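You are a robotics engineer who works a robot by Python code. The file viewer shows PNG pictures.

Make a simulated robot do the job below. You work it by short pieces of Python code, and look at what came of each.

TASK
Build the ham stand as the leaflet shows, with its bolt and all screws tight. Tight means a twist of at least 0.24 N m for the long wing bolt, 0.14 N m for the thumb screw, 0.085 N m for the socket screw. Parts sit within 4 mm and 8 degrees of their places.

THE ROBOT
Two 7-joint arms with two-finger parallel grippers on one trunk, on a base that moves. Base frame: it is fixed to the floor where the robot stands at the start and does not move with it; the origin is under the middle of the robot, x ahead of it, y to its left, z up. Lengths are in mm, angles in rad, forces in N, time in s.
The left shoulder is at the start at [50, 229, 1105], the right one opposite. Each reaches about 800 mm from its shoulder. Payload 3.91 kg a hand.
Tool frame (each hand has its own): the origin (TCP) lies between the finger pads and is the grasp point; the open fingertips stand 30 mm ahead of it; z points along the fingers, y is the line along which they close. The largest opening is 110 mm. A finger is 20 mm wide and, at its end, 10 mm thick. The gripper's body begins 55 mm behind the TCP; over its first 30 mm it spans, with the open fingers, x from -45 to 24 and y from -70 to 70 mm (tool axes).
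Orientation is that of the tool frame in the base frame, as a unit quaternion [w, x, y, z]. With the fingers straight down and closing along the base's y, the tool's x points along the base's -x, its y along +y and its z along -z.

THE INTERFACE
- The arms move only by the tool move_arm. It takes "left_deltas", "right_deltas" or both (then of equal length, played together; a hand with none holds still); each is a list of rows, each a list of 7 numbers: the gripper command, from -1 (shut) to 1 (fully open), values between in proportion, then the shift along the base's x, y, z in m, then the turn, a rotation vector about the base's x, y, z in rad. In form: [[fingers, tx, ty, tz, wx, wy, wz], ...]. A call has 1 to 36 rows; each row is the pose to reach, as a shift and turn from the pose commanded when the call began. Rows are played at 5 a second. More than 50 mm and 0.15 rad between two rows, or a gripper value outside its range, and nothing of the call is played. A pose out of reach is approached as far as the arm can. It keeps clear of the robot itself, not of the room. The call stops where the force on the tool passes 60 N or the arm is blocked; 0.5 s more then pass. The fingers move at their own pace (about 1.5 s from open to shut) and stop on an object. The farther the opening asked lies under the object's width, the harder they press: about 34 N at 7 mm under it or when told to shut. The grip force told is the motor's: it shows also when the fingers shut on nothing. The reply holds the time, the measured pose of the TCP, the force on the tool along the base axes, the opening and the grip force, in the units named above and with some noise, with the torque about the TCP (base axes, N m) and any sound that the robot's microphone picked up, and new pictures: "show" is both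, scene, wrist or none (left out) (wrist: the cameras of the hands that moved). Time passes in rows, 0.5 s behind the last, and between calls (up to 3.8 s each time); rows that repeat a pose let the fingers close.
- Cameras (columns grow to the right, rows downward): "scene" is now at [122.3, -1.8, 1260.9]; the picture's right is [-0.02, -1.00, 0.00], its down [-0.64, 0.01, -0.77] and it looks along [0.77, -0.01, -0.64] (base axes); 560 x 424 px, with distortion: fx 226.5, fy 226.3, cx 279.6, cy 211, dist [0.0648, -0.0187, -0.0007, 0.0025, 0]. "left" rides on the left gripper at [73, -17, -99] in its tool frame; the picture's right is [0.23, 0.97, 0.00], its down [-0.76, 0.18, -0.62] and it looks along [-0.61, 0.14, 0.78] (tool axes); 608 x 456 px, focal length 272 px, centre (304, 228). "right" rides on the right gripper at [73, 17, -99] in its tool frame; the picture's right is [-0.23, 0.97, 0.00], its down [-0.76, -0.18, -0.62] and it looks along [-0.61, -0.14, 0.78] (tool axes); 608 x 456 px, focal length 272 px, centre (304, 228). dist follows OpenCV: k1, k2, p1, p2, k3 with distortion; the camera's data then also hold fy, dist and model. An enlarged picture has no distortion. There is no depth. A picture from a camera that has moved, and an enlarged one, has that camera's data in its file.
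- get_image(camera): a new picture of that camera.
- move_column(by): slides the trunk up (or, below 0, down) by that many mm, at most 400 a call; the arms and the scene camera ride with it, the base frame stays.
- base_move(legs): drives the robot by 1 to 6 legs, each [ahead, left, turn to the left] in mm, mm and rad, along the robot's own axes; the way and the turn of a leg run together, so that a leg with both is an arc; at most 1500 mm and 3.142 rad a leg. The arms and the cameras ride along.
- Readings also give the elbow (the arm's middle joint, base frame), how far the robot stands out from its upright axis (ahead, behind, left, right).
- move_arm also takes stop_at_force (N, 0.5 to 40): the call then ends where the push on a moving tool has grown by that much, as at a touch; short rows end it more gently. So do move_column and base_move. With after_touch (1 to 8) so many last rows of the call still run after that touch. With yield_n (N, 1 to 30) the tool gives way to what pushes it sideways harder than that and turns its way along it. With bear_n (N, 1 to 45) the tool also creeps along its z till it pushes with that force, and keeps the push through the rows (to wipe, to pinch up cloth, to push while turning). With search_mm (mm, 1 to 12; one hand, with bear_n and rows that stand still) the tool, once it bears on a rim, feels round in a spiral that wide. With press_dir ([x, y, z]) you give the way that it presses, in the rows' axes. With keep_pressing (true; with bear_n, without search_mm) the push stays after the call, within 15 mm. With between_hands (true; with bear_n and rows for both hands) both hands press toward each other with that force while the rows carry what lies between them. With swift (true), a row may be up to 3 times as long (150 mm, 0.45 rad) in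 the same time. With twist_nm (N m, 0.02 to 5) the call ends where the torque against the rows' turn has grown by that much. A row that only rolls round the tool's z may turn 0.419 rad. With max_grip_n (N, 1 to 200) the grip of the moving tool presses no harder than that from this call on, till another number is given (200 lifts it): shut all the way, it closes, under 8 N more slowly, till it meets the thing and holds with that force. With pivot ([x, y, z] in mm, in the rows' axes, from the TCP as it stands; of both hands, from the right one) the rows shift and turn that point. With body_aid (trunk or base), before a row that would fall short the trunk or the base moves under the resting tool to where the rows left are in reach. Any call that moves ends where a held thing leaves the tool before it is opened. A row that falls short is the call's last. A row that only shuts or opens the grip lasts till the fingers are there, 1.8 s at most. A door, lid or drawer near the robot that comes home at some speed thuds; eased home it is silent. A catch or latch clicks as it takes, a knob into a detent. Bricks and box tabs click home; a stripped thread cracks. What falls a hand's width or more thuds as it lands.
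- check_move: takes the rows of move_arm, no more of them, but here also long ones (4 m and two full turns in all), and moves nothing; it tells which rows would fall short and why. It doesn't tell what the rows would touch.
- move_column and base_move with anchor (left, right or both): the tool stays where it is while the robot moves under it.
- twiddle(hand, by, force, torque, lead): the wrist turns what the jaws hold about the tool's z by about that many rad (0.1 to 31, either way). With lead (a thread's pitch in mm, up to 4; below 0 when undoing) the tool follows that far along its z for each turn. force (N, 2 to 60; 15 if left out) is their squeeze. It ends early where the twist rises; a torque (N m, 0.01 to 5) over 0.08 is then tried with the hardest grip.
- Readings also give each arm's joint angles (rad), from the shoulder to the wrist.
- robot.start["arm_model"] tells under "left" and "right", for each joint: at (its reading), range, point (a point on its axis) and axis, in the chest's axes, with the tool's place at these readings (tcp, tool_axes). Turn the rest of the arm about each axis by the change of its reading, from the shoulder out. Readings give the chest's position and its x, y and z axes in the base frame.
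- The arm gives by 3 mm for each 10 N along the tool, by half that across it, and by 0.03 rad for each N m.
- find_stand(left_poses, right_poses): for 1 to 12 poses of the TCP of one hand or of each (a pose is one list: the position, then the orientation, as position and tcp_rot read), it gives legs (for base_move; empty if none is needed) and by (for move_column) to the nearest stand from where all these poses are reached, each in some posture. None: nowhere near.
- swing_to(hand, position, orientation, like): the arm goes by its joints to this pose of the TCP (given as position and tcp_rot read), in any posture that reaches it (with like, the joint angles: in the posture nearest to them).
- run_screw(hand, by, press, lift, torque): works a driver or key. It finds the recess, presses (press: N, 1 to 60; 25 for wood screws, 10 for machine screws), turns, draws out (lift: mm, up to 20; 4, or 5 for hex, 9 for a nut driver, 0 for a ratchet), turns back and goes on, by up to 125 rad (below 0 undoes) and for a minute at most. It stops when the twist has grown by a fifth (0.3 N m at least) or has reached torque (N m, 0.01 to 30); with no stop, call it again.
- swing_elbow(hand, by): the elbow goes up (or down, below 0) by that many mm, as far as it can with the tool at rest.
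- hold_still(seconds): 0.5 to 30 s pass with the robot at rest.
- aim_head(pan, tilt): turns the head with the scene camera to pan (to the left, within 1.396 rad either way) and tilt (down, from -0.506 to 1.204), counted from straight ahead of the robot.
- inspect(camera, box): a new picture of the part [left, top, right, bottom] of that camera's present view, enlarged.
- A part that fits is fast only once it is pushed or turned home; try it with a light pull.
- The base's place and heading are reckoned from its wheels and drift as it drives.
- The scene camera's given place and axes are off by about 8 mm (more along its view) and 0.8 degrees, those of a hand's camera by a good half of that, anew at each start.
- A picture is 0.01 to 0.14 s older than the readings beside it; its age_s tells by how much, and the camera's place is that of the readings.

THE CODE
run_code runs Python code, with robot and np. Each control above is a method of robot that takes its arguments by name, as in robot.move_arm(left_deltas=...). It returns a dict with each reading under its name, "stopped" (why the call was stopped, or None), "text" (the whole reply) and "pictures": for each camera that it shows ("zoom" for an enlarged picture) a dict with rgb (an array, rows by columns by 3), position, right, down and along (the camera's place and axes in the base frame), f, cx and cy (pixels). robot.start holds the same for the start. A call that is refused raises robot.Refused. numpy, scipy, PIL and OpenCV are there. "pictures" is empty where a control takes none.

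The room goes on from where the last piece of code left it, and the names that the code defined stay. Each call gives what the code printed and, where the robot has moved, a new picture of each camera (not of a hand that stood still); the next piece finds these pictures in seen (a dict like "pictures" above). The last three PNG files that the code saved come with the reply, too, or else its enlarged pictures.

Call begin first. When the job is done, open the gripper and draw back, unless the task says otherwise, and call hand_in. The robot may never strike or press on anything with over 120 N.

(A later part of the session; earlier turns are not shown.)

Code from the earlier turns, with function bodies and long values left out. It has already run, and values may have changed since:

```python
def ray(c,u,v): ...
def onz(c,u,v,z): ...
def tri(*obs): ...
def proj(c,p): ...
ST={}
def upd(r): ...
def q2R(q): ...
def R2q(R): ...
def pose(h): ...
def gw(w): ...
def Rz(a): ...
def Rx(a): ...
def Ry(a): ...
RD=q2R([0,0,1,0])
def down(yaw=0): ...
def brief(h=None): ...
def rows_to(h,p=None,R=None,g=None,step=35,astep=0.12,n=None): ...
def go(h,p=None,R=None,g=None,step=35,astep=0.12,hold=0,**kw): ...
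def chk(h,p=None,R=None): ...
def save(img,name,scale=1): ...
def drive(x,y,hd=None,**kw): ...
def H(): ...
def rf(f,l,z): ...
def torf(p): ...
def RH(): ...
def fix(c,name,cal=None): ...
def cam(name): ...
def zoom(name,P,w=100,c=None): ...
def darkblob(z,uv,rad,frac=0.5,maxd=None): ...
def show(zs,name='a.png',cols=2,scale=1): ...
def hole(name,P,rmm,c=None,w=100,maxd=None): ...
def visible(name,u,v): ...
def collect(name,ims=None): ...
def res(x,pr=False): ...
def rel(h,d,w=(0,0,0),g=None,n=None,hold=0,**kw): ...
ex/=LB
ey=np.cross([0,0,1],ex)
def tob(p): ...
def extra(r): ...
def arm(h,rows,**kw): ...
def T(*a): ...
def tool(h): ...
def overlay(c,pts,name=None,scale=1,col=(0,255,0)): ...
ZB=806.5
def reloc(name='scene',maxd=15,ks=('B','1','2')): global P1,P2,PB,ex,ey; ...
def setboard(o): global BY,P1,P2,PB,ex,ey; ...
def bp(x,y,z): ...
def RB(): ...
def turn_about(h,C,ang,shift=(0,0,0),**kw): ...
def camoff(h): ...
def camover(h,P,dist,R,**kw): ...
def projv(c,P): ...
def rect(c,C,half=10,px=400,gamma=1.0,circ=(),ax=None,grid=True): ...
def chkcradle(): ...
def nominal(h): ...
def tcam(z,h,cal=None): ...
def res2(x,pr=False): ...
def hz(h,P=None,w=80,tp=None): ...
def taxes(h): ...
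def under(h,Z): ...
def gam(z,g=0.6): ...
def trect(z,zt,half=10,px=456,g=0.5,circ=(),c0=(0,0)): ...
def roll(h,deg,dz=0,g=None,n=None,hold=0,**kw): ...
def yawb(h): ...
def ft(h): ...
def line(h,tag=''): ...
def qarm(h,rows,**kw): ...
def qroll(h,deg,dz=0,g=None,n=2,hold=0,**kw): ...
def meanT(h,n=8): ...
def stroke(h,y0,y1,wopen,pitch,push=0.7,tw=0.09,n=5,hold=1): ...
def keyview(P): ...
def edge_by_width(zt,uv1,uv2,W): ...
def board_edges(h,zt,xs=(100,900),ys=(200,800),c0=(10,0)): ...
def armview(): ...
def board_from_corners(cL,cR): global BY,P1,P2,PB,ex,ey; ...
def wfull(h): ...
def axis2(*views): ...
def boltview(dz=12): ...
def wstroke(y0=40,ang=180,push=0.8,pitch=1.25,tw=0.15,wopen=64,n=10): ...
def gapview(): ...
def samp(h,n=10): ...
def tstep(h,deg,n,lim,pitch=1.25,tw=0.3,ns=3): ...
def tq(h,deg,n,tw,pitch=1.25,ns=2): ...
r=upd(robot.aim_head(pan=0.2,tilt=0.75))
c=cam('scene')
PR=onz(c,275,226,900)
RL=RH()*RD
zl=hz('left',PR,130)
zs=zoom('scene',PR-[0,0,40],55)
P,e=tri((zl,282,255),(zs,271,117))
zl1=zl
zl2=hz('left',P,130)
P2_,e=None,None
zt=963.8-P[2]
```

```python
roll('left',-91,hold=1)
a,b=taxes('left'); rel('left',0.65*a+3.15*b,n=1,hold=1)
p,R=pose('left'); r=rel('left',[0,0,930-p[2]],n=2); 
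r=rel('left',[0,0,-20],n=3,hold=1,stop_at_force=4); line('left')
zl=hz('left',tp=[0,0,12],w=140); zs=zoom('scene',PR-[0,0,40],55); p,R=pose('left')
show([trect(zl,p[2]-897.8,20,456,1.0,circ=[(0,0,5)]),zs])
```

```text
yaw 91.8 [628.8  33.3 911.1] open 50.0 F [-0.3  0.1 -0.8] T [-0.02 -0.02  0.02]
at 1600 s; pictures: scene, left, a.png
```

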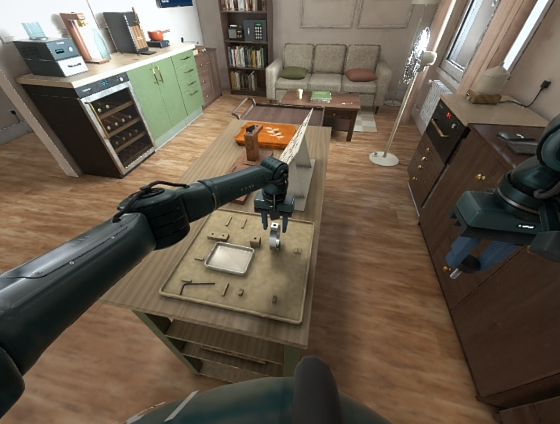

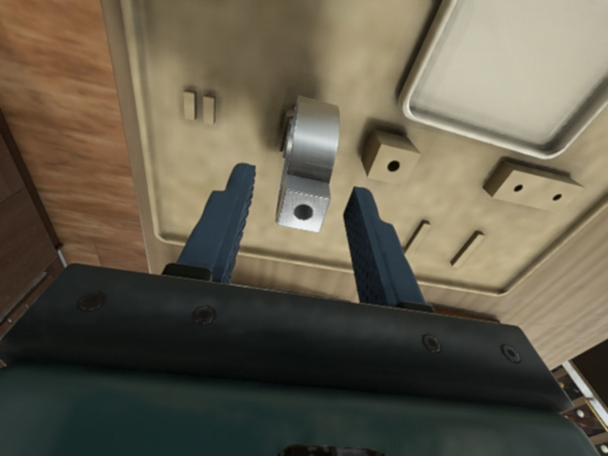

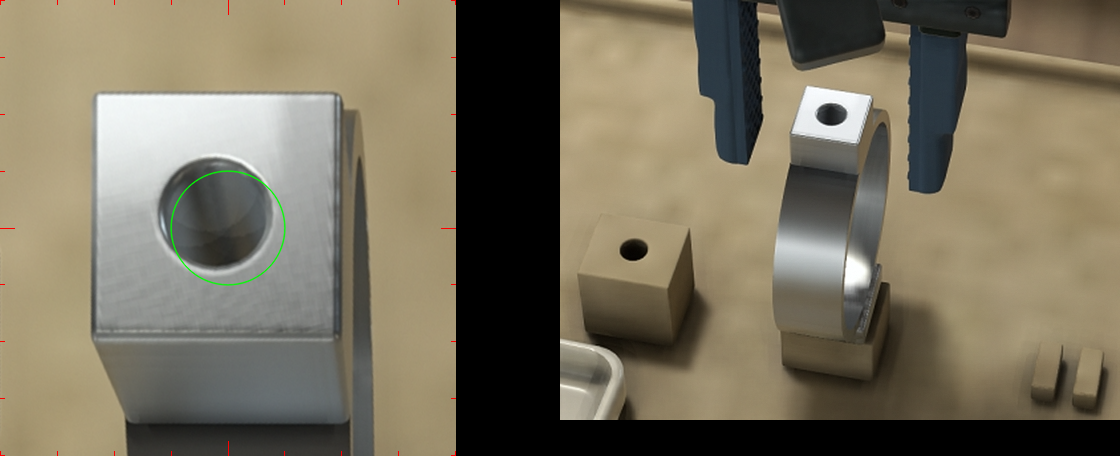

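```python
a,b=taxes('left'); rel('left',-1.0*a+0.8*b,n=1,hold=1)
qroll('left',0,0,g=-1,n=1,hold=3); line('left')
zl0=hz('left',tp=[0,0,12],w=140)
r=rel('left',[0,0,10],n=4,hold=1,stop_at_force=8); line('left'); zs0=zoom('scene',PR-[0,0,50],55)
if not r['stopped']: r=rel('left',[0,0,40],n=6,hold=1,stop_at_force=8); line('left')
zl=hz('left',tp=[0,0,12],w=140); zs=zoom('scene',PR-[0,0,30],55); p,R=pose('left')
show([trect(zl0,12.5,20,456,1.0,circ=[(0,0,5)]),trect(zl,12.5,20,456,1.0,circ=[(0,0,5)]),zs0,zs])
```

```text
yaw 92.0 [630.1  33.8 911.1] open 21.8 F [-0.8 -0.2  0.6] T [-0.01  0.02  0.04]
 yaw 92.0 [632.6  33.4 922. ] open 21.8 F [-0.4 -0.3 -2.2] T [-0.03 -0.01  0.03]
 yaw 92.0 [630.6  35.3 960.3] open 21.8 F [-0.4 -0.4 -1.6] T [ 0.02 -0.03  0.01]
at 1605 s; pictures: scene, left, a.png
```

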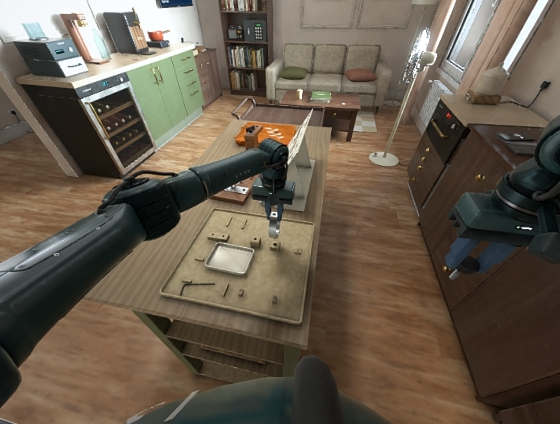

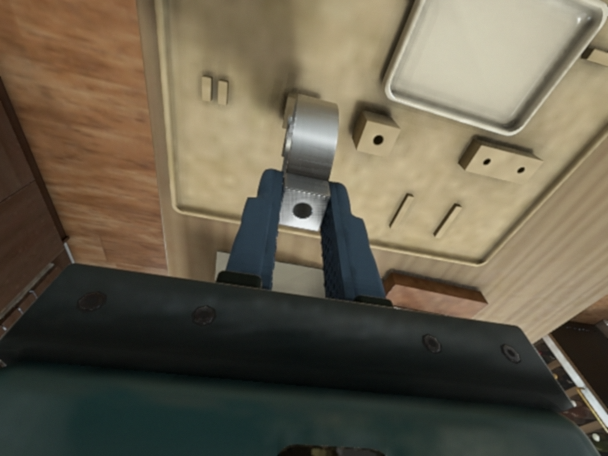

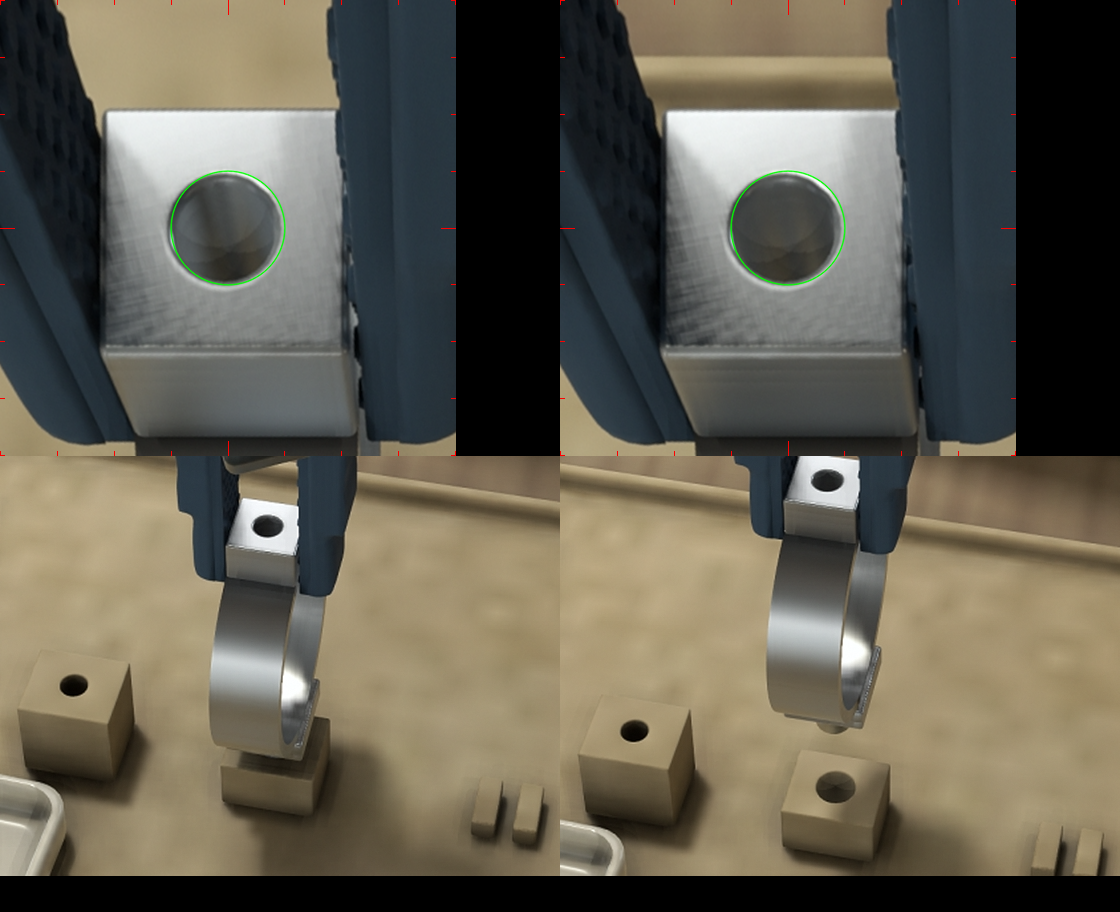

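```python
rel('left',[0,0,120],n=4)
go('left',rf(400,250,1160),RH()*RD); line('left'); print(ST['stands out'])
r=upd(robot.aim_head(pan=0,tilt=0.7))
r=upd(robot.base_move(legs=[[-122,0,0],[0,1010,0],[0,0,float(-np.pi/2-0.02)]])); print(r['stopped'],ST['robot x, y, heading'],extra(r))
r=upd(robot.aim_head(pan=0.6,tilt=0.7))
c=cam('scene'); show([c],cols=1,scale=2); line('left'); line('right')
```

```text
yaw 93.0 [ 723.7  258.3 1159.2] open 21.8 F [ 0.6 -0.1 -2.3] T [-0.02  0.01 -0.01]
[448.0, 295.0, 550.0, 551.0]
None [1401.7, 898.7, -2.962] []
 yaw 3.6 [1051.6  583.7 1159.4] open 21.8 F [-0.2  0.5 -2. ] T [ 0.   -0.01  0.01]
 yaw 3.4 [ 963.  1071.9 1119.6] open 30.4 F [ 0.3  0.3 -1.3] T [ 0.04  0.01 -0.04]
at 1625 s; pictures: scene, right, left, a.png
```

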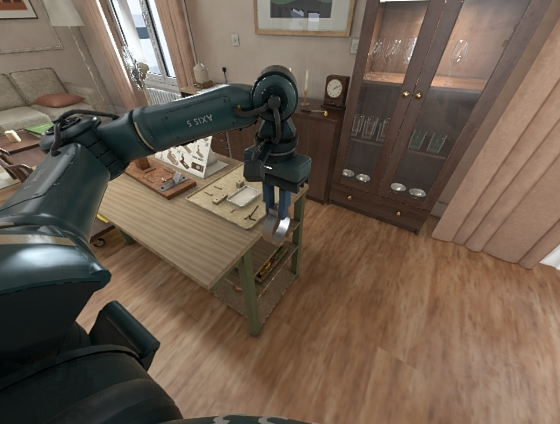

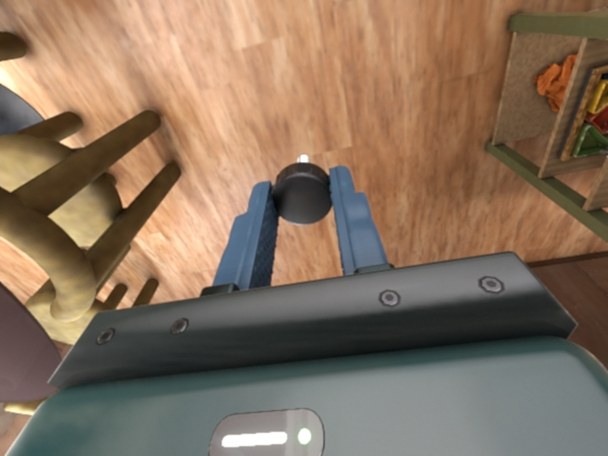

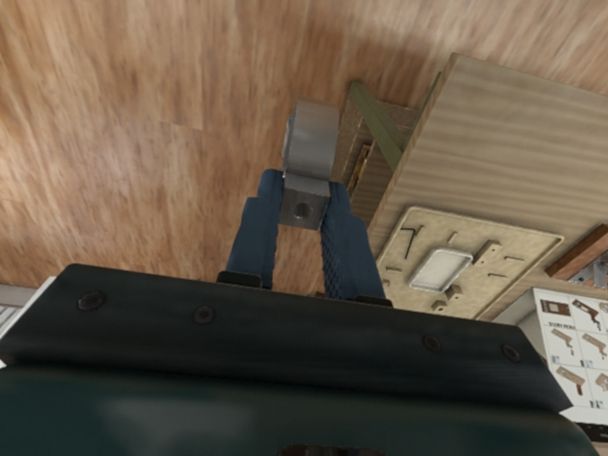

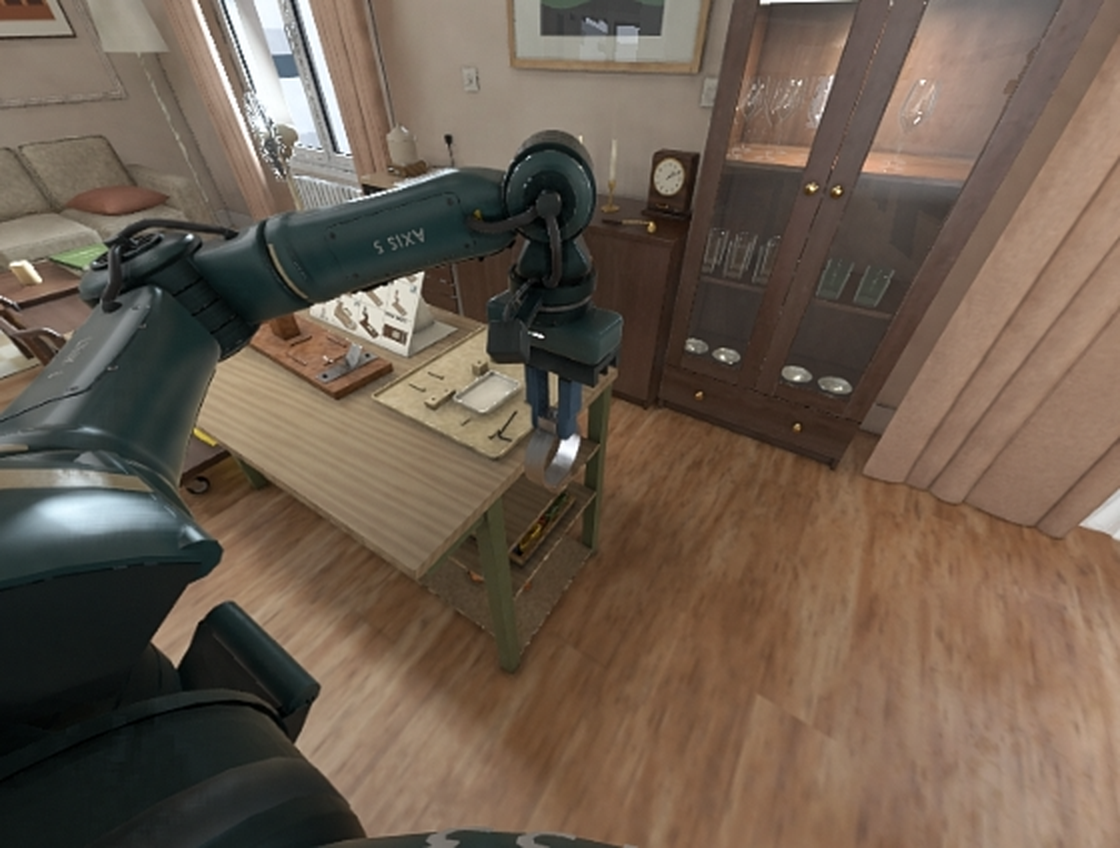

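```python
A=torf(onz(c,418/2,573/2,781)); B=torf(onz(c,200/2,417/2,781)); C=torf(onz(c,338/2,390/2,806.5)); print(A,B,C,np.degrees(np.arctan2(B[0]-A[0],B[1]-A[1])))
dl=float(A[1]+818+95)
print(dl)
r=upd(robot.base_move(legs=[[0,dl,0]])); print(r['stopped'],ST['robot x, y, heading'],extra(r))
r=upd(robot.aim_head(pan=-0.1,tilt=0.7))
c=cam('scene'); show([c],cols=1,scale=2); line('left'); line('right')
```

```text
[320.304 457.722 781.   ] [ 326.483 1144.581  781.   ] [538.647 951.189 806.5  ] 0.5154122053325845
1370.7219981949834
None [1652.2, -466.7, -2.952] []
 yaw 4.1 [1310.2 -788.7 1159.2] open 21.8 F [ 0.6  0.1 -2.4] T [-0.01 -0.04 -0.01]
 yaw 4.0 [1216.3 -301.8 1119.7] open 30.4 F [-0.5 -0.6  0. ] T [ 0.02 -0.02  0.  ]
at 1639 s; pictures: scene, right, left, a.png
```

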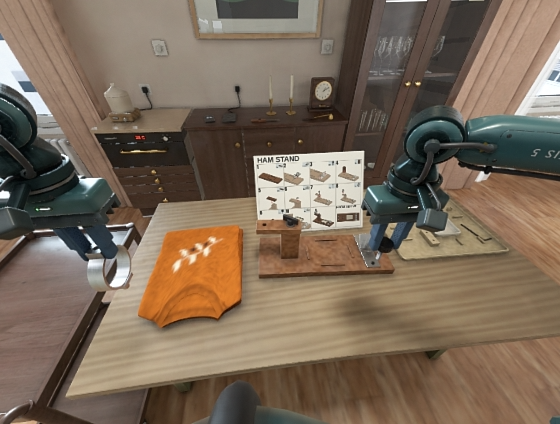

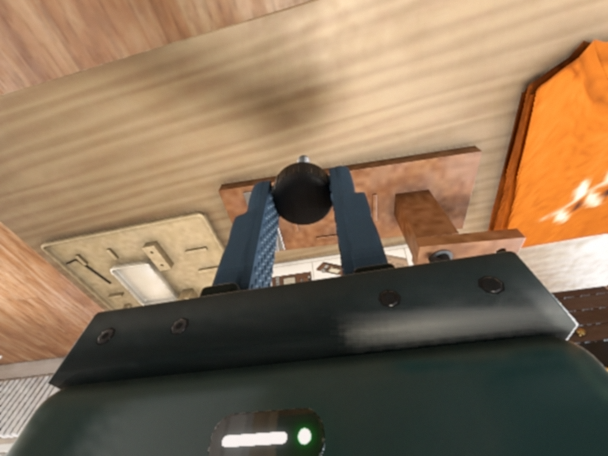

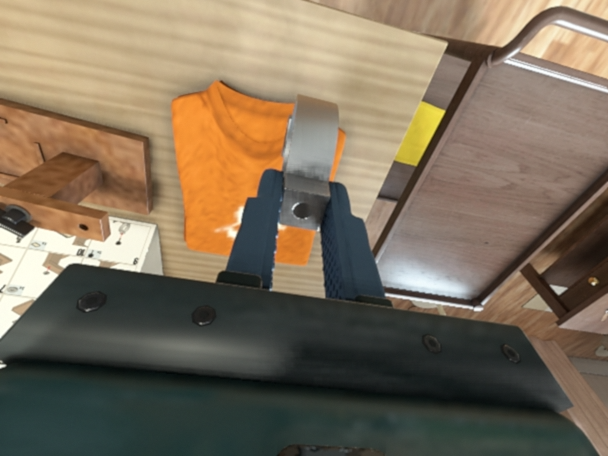

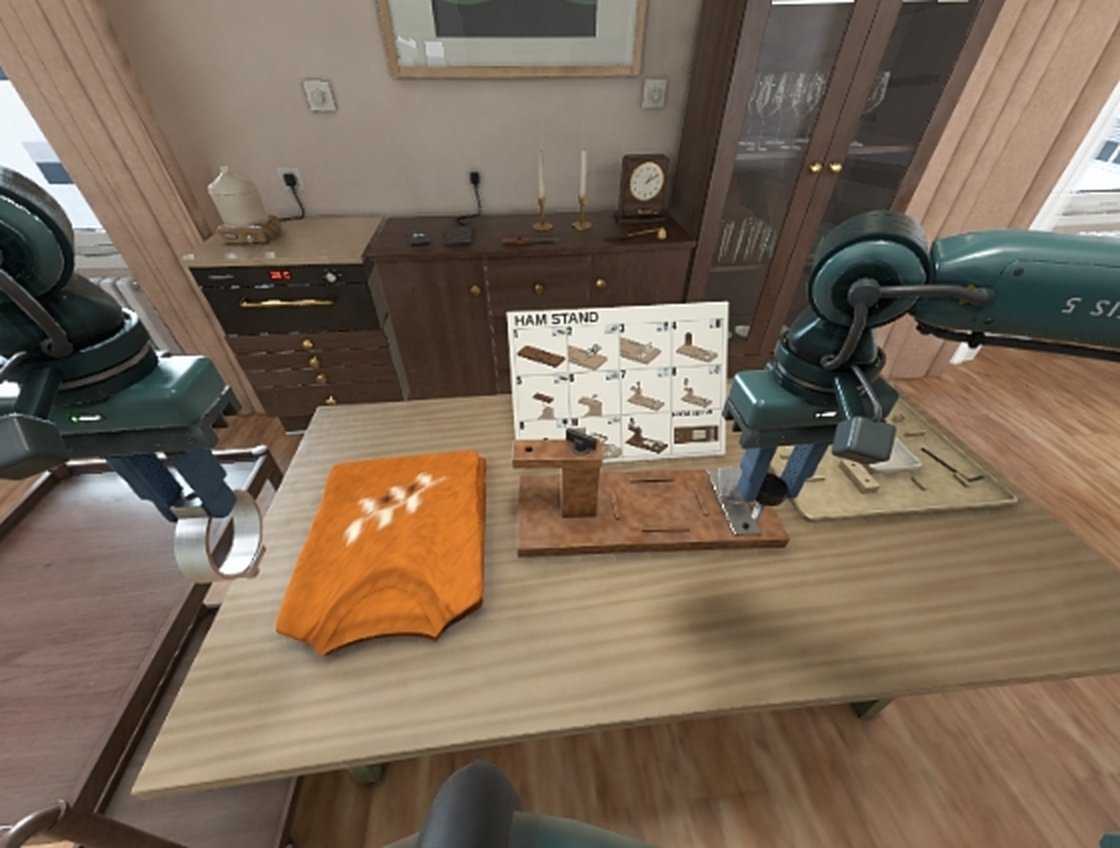

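```python
A=torf(onz(c,133/2,792/2,781)); B=torf(onz(c,1100/2,667/2,781)); print(A,B)
cL=onz(c,518/2,548/2,ZB); cR=onz(c,789/2,538/2,ZB); print(torf(cL),torf(cR))
e0=A[0]+(B[0]-A[0])*A[1]/(A[1]-B[1]); print(e0)
r=upd(robot.base_move(legs=[[float(e0-212),0,0]])); print(r['stopped'],ST['robot x, y, heading'],extra(r))
r=upd(robot.aim_head(pan=-0.15,tilt=0.65))
go('right',rf(380,-330,1140),RH()*RD)
c=cam('scene')
zA=zoom('scene',rf(torf(cL)[0]-(e0-212),0,0)*0+cL,40); zB=zoom('scene',cR,40); show([zA,zB])
```

```text
[307.765 441.626 781.   ] [ 318.307 -741.861  781.   ]
[553.627   8.046 806.5  ] [ 529.717 -428.761  806.5  ]
311.6987910903372
None [1556.7, -489.0, -2.947] []
at 1642 s; pictures: scene, right, left, a.png
```

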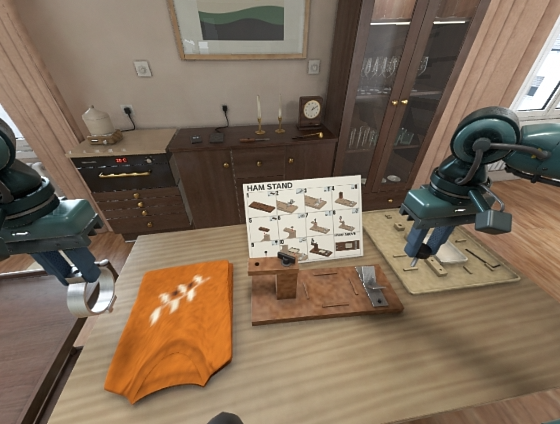

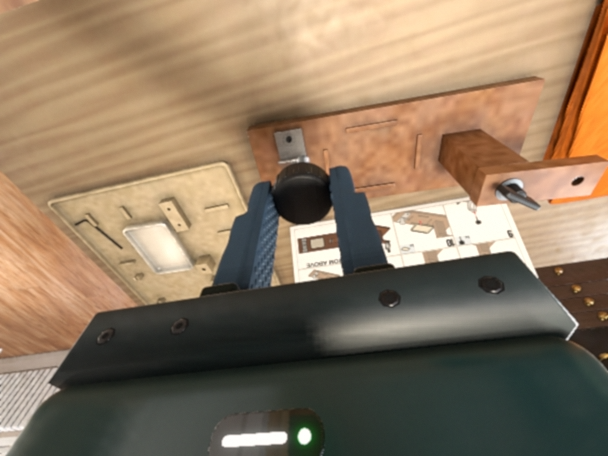

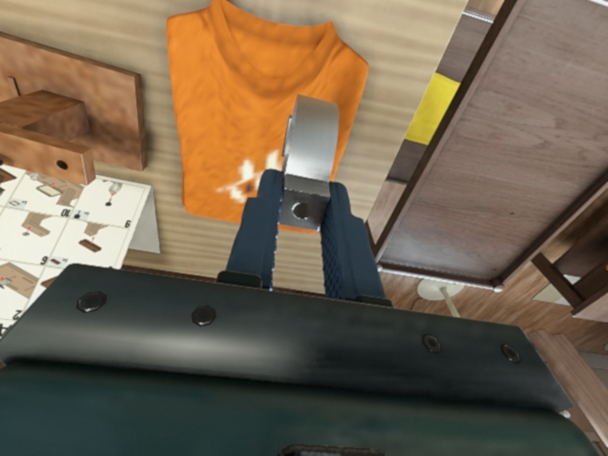

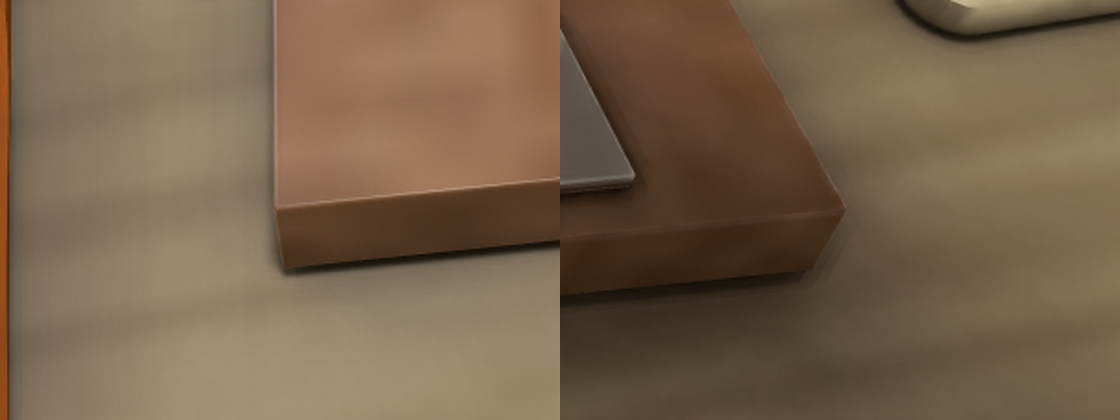

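```python
cL=onz(zA,276,209,ZB); cR=onz(zB,286,209,ZB); board_from_corners(cL,cR)
PH=bp(-80,0,948-ZB); print(torf(PH))
zs=zoom('scene',PH,40)
RL=RB()*RD
chk('left',np.r_[PH[:2],1060],RL)
# look at the hole with the ring held 60 mm to the left of it and high
go('left',np.r_[(PH-50*ex)[:2],1130],RL,hold=1); line('left')
zl=hz('left',PH,90)
zs2=zoom('scene',tool('left')([0,0,85]),70)
show([zs,zl,zs2])
```

```text
len 439.4050681154034 yaw -3.4386679961207847 [ 528.391 -107.259  806.5  ]
[533.189 -27.403 948.   ]
every row is in reach
 yaw 0.1 [1034.8 -615.4 1129.5] open 21.8 F [-0.7 -0.9 -2.4] T [0.01 0.01 0.01]
at 1645 s; pictures: scene, left, a.png
```

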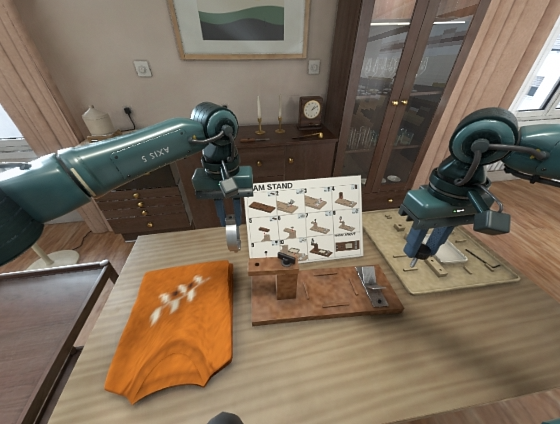

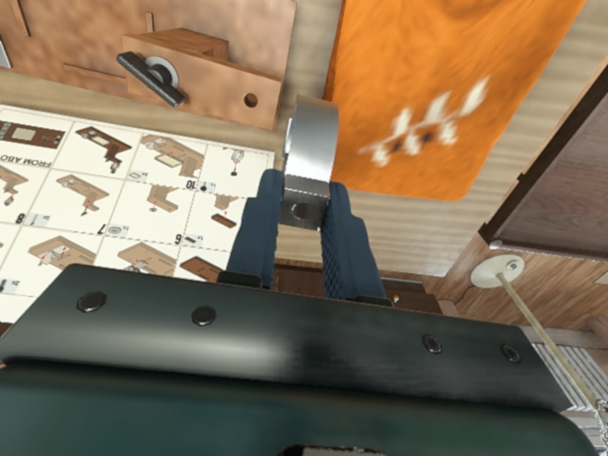

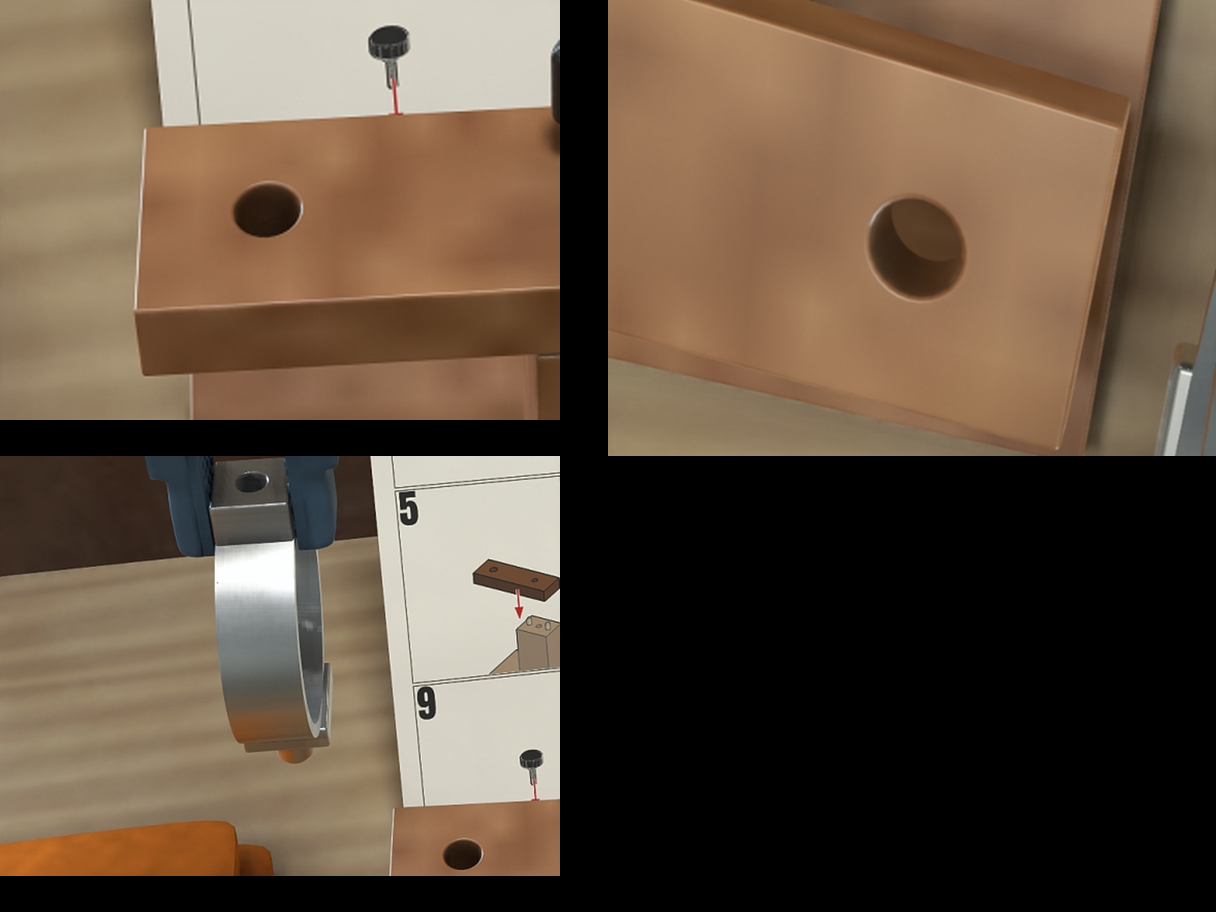

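```python
Pa=onz(zs,268,209,948); Pb=onz(zl,917-608,248,948); Pt,e=tri((zs,268,209),(zl,917-608,248)); print(tob(Pa),tob(Pb),tob(Pt),e)
Rc=RB()*Rz(-8)*Rx(72)*RD
print(Rc.apply([0,0,1])@ex,Rc.apply([0,0,1])@ey,Rc.apply([0,0,1])[2])
Rc=RB()*Rz(-8)*Rx(-72)*RD if Rc.apply([0,0,1])@ex>0 else Rc
print(Rc.apply([0,0,1])@ex,Rc.apply([0,0,1])@ey,Rc.apply([0,0,1])[2])
chk('right',bp(150,-40,200),Rc)
```

```text
[-81.125   1.759 141.5  ] [-81.124   1.988 141.5  ] [-81.11    2.078 141.136] [0.031 0.031]
-0.9418008996556877 0.1323614845610735 -0.30901699437494756
-0.9418008996556877 0.1323614845610735 -0.30901699437494756
every row is in reach
at 1645 s; pictures: scene
```

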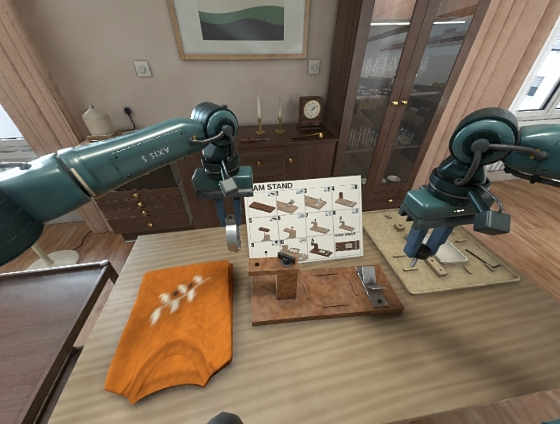

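```python
PH=np.r_[Pt[:2],947.8]
go('right',bp(190,-45,260),Rc); go('right',bp(150,-40,200),Rc,hold=1)
go('left',np.r_[PH[:2],1130],RL); go('left',np.r_[PH[:2],1090],RL,hold=1); line('left')
up=np.array([0,0,1.])
def pegview(dz=12,half=25):
    zs=zoom('scene',PH+[0,0,dz],40); zr=hz('right',PH+[0,0,dz],70)
    show([rect(zs,PH+[0,0,dz],half,480,0.7,ax=(ex,up)),rect(zr,PH+[0,0,dz],half,480,0.7,ax=(ey,up))]); return zs,zr
zs,zr=pegview()
```

```text
yaw -0.6 [1027.5 -566.6 1090.2] open 21.8 F [-0.1  0.5 -0.9] T [0.01 0.01 0.01]
at 1652 s; pictures: scene, right, left, a.png
```

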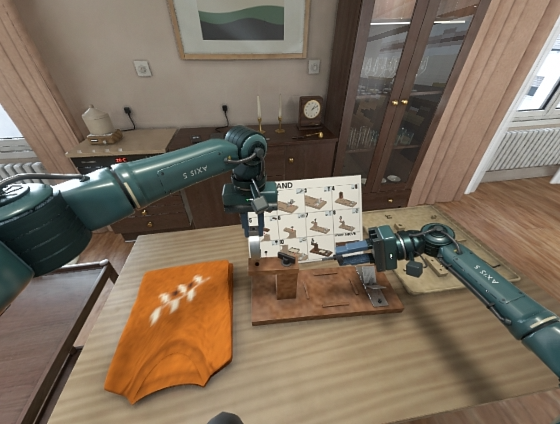

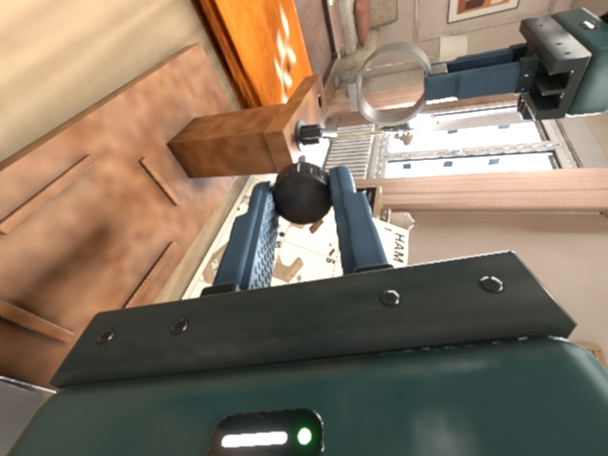

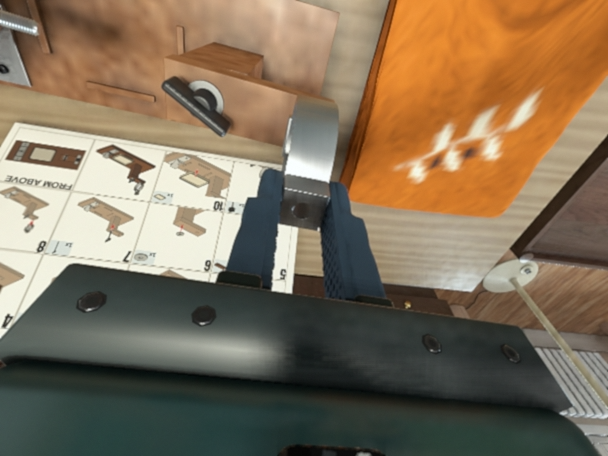

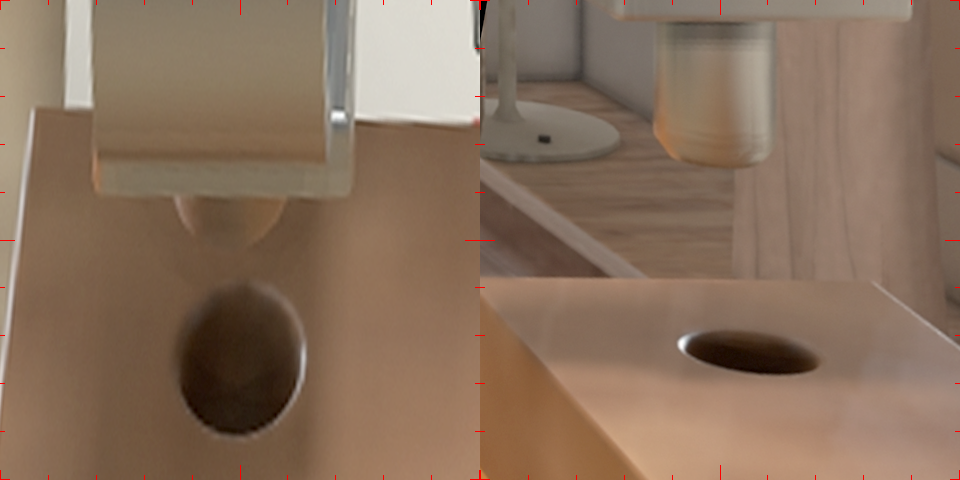

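```python
rel('left',1.2*ex+2.9*ey+[0,0,-13],n=2,hold=1); line('left')
zs,zr=pegview(dz=6,half=20)
zw=hz('right',PH+[0,0,65],170)
show([rect(zs,PH+[0,0,6],20,480,0.7,ax=(ex,up)),rect(zr,PH+[0,0,6],20,480,0.7,ax=(ey,up)),rect(zw,PH+[0,0,60],70,480,0.7,ax=(ey,up))])
```

```text
yaw -0.6 [1023.2 -566.2 1078. ] open 21.8 F [-0.2  0.5 -2.1] T [0.04 0.04 0.  ]
at 1652 s; pictures: scene, left, a.png
```

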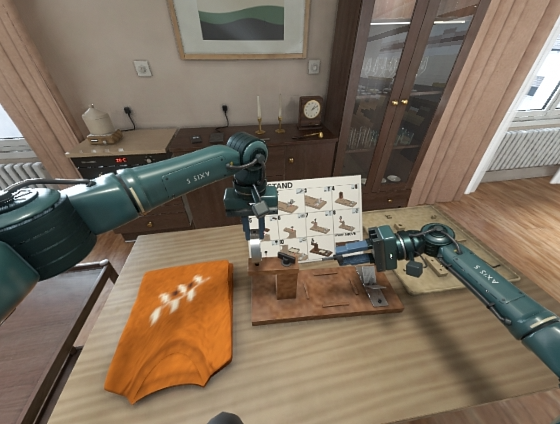

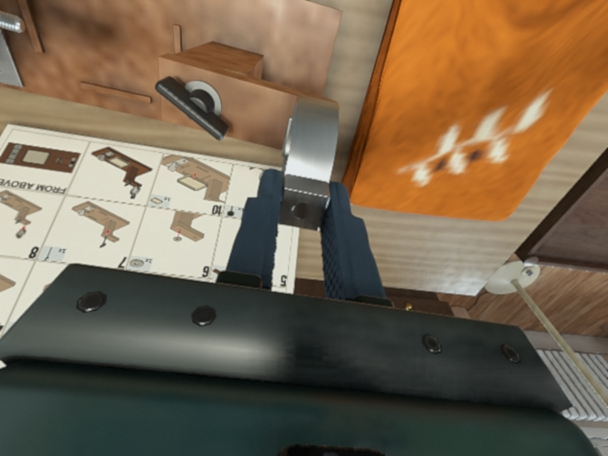

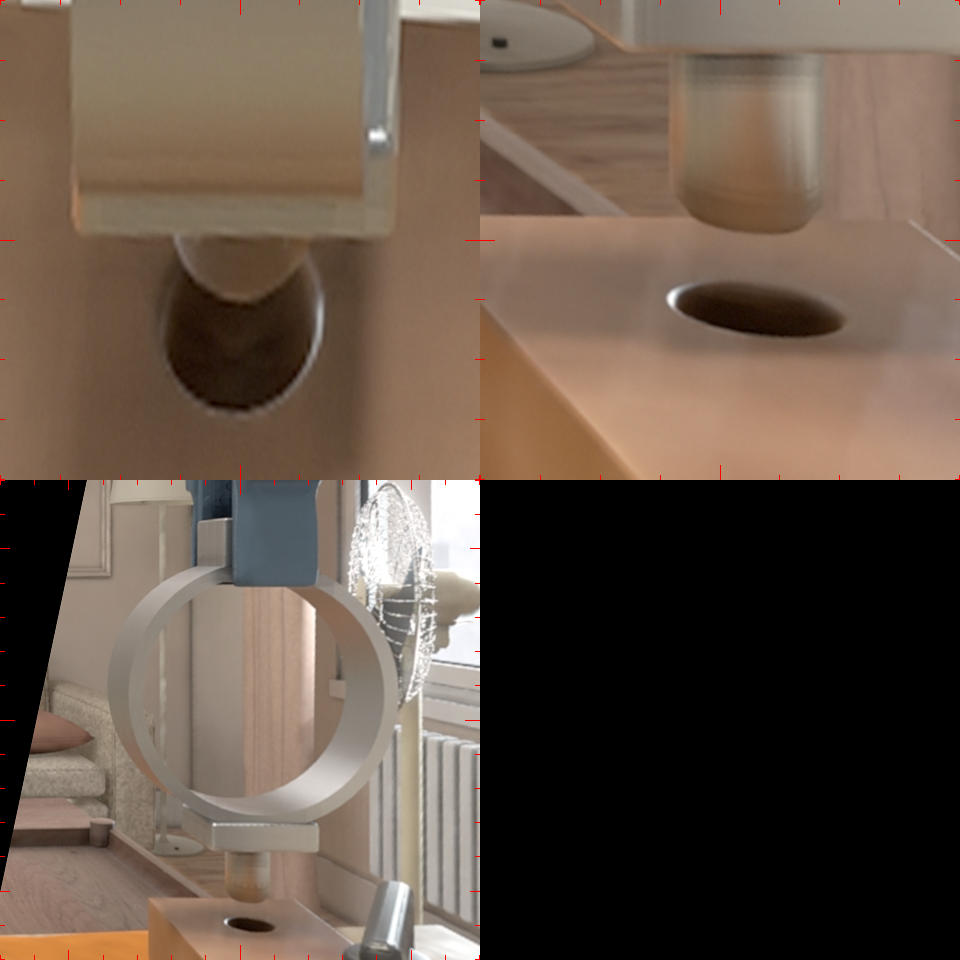

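```python
rel('left',-1.36*ey+[0,0,-4.5],w=np.radians(1.0)*ex,n=1,hold=2); line('left')
zs,zr=pegview(dz=5,half=16)
```

```text
yaw -0.5 [1024.8 -566.6 1072.5] open 21.8 F [ 0.7  0.3 -2. ] T [0. 0. 0.]
at 1653 s; pictures: scene, left, a.png
```

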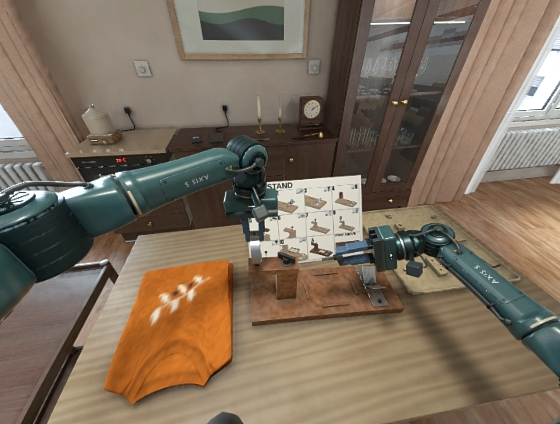

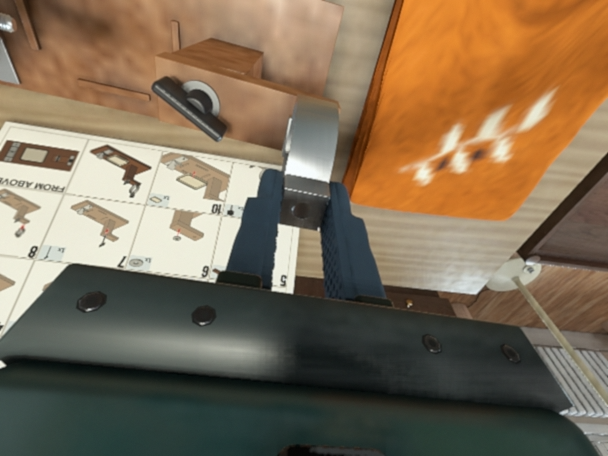

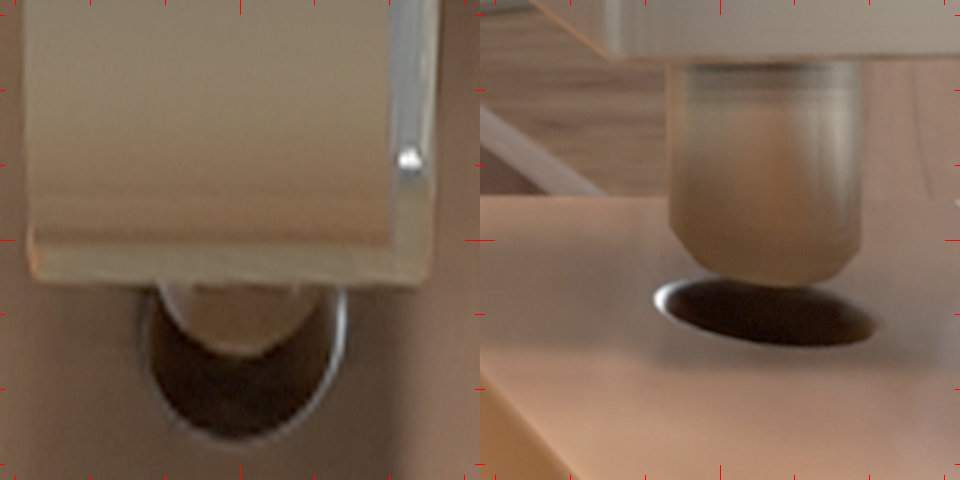

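```python
r=rel('left',[0,0,-9],n=6,hold=1,stop_at_force=5); line('left')
if not r['stopped']:
    r=rel('left',[0,0,-14],n=14,hold=1,stop_at_force=6); line('left')
zs,zr=pegview(dz=5,half=20)
```

```text
yaw -0.5 [1025.  -566.5 1063.3] open 21.8 F [ 0.2  0.3 -2.4] T [ 0.02 -0.07 -0.02]
  >> ['heard: snap', "stopped in row 15 (left hand): the force on the tool changed by as much as was asked; the commanded pose now lies on the row's line, as far along as the tool got"]
STOP: stopped in row 15 (left hand): the force on the tool changed by as much as was asked; the commanded pose now lies on the row's line, as far along as the tool got
 yaw -0.4 [1023.  -566.9 1052.7] open 21.8 F [-1.1 -0.2 -2.5] T [ 0.02 -0.02 -0.02]
at 1658 s; pictures: scene, left, a.png
```

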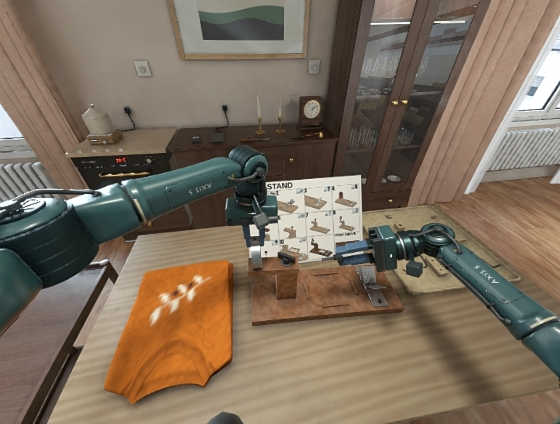

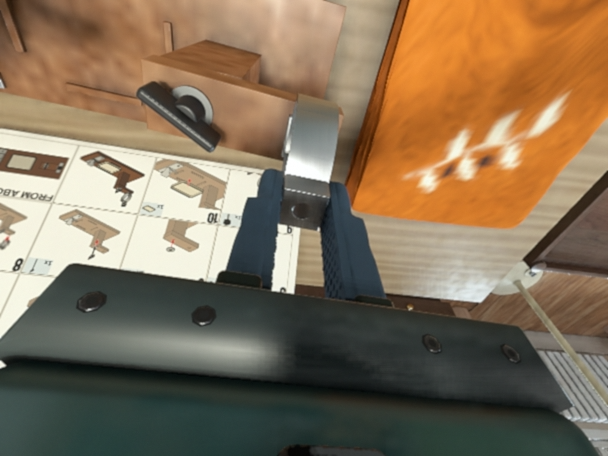

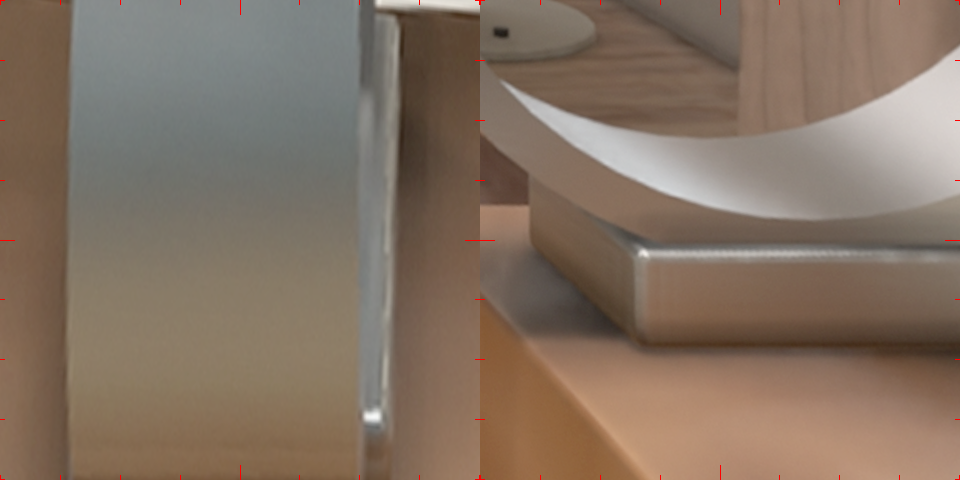

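```python
r=rel('left',[0,0,-2],n=3,hold=2); line('left','press')
r=rel('left',[0,0,2],n=2,hold=1); line('left','neutral')
r=rel('left',[0,0,1.5],n=3,hold=2); line('left','pull')
r=rel('left',[0,0,-1.5],n=2,hold=1); line('left','neutral')
zl=hz('left',bp(-50,0,141),260); p,R=pose('left')
im=trect(zl,p[2]-947.8,80,640,0.8,c0=(0,-35))
show([im])
```

```text
press yaw -0.4 [1023.  -566.9 1052.7] open 21.8 F [-1.  -0.1  2.8] T [-0.01 -0.06  0.01]
neutral yaw -0.4 [1023.  -566.8 1052.7] open 21.8 F [-0.8  0.2 -2.6] T [ 0.03 -0.04 -0.02]
pull yaw -0.4 [1023.  -566.8 1052.8] open 21.8 F [ 1.4  1.2 -5.8] T [ 0.01 -0.07 -0.02]
neutral yaw -0.4 [1023.  -566.8 1052.8] open 21.8 F [ 0.5  0.1 -3.4] T [-0.05 -0.11  0.04]
at 1662 s; pictures: scene, a.png
```

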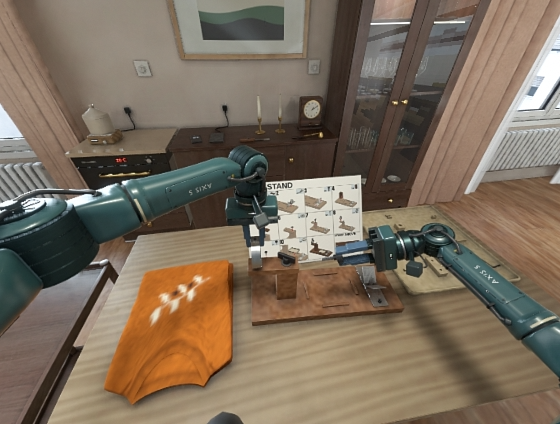

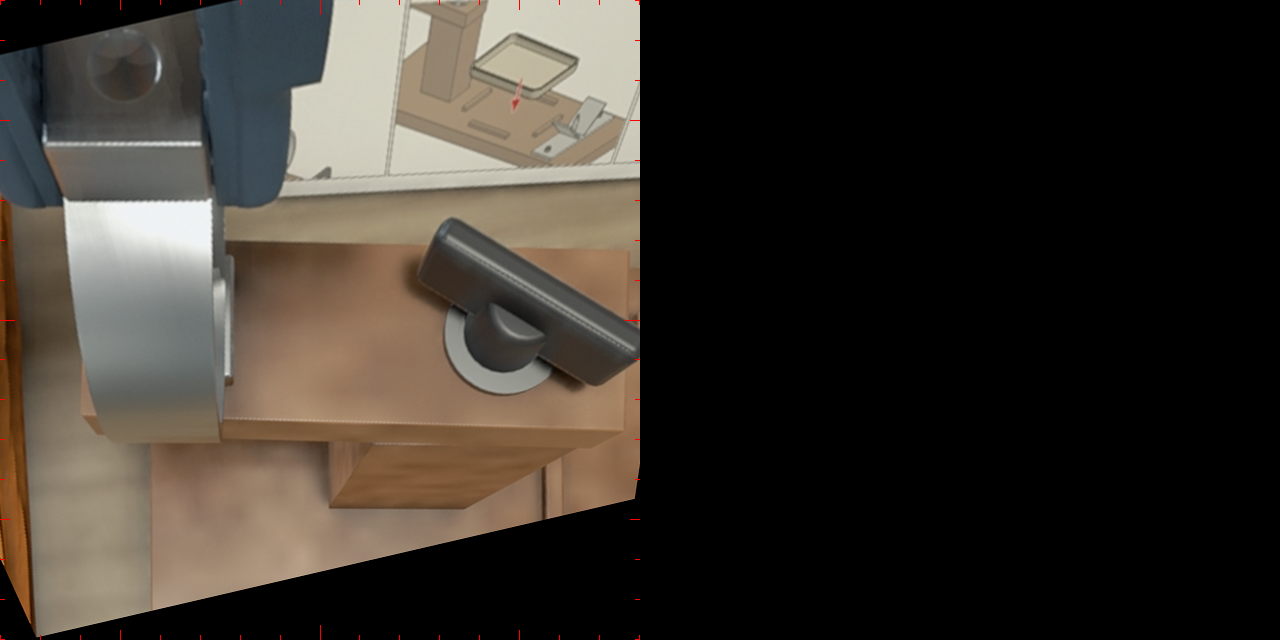

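```python
print(meanT('left',4))
r,t=tq('left',-1.2,2,0.3,pitch=0,ns=4)
```

```text
(array([ 0.275,  0.15 , -2.95 , -0.005, -0.055, -0.018]), np.float64(0.00649519052838329))
speed -3.0 yaw -0.6 T0 0.03 [0.01, 0.01, -0.01, 0.0] stopped in row 2 (left hand): the torque grew by the amount asked; the commanded pose is now the measured one [] 21.8 [ 1.3  0.3 -2.4]
at 1667 s; pictures: scene
```

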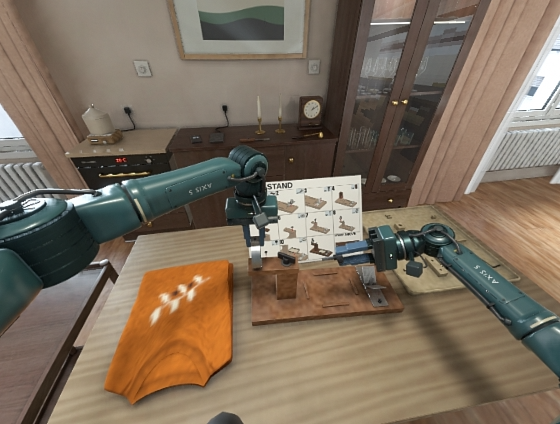

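```python
pL,RLn=pose('left'); PT=pL+RLn.apply([0,0,12.5]); print(tob(PT))
qroll('left',0,0,g=gw(50),n=1,hold=1)
rel('left',[0,0,70],n=3); line('left')
Rcl=RB()*Rz(4)*Rx(-72)*RD; print(Rcl.apply([0,0,1])@ex)
go('left',bp(-280,-20,330),RL,g=1)
go('left',bp(-270,-10,290),Rcl,hold=1)
go('right',bp(170,-60,340),Rc)
RT=RB()*Rz(40)*RD
go('right',bp(60,-40,350),RT)
go('right',np.r_[PT[:2],1150],RT,hold=1); line('right'); print(ST['right_joint angles'])
zs=zoom('scene',PT+[0,0,25],50); zl=hz('left',PT+[0,0,25],100); zr=hz('right',PT,100)
show([zs,zl,zr])
```

```text
[-81.007   5.357 233.8  ]
 yaw -0.7 [1024.  -566.7 1121.5] open 49.6 F [0.7 0.1 0.3] T [0.01 0.   0.01]
0.9487397904213921
 yaw 39.6 [1022.9 -567.5 1150.3] open 30.4 F [0.7 0.2 0.4] T [-0.02 -0.01  0.01]
[1.635, 0.152, -1.407, 1.124, -1.587, 1.754, -2.801]
at 1680 s; pictures: scene, right, left, a.png
```

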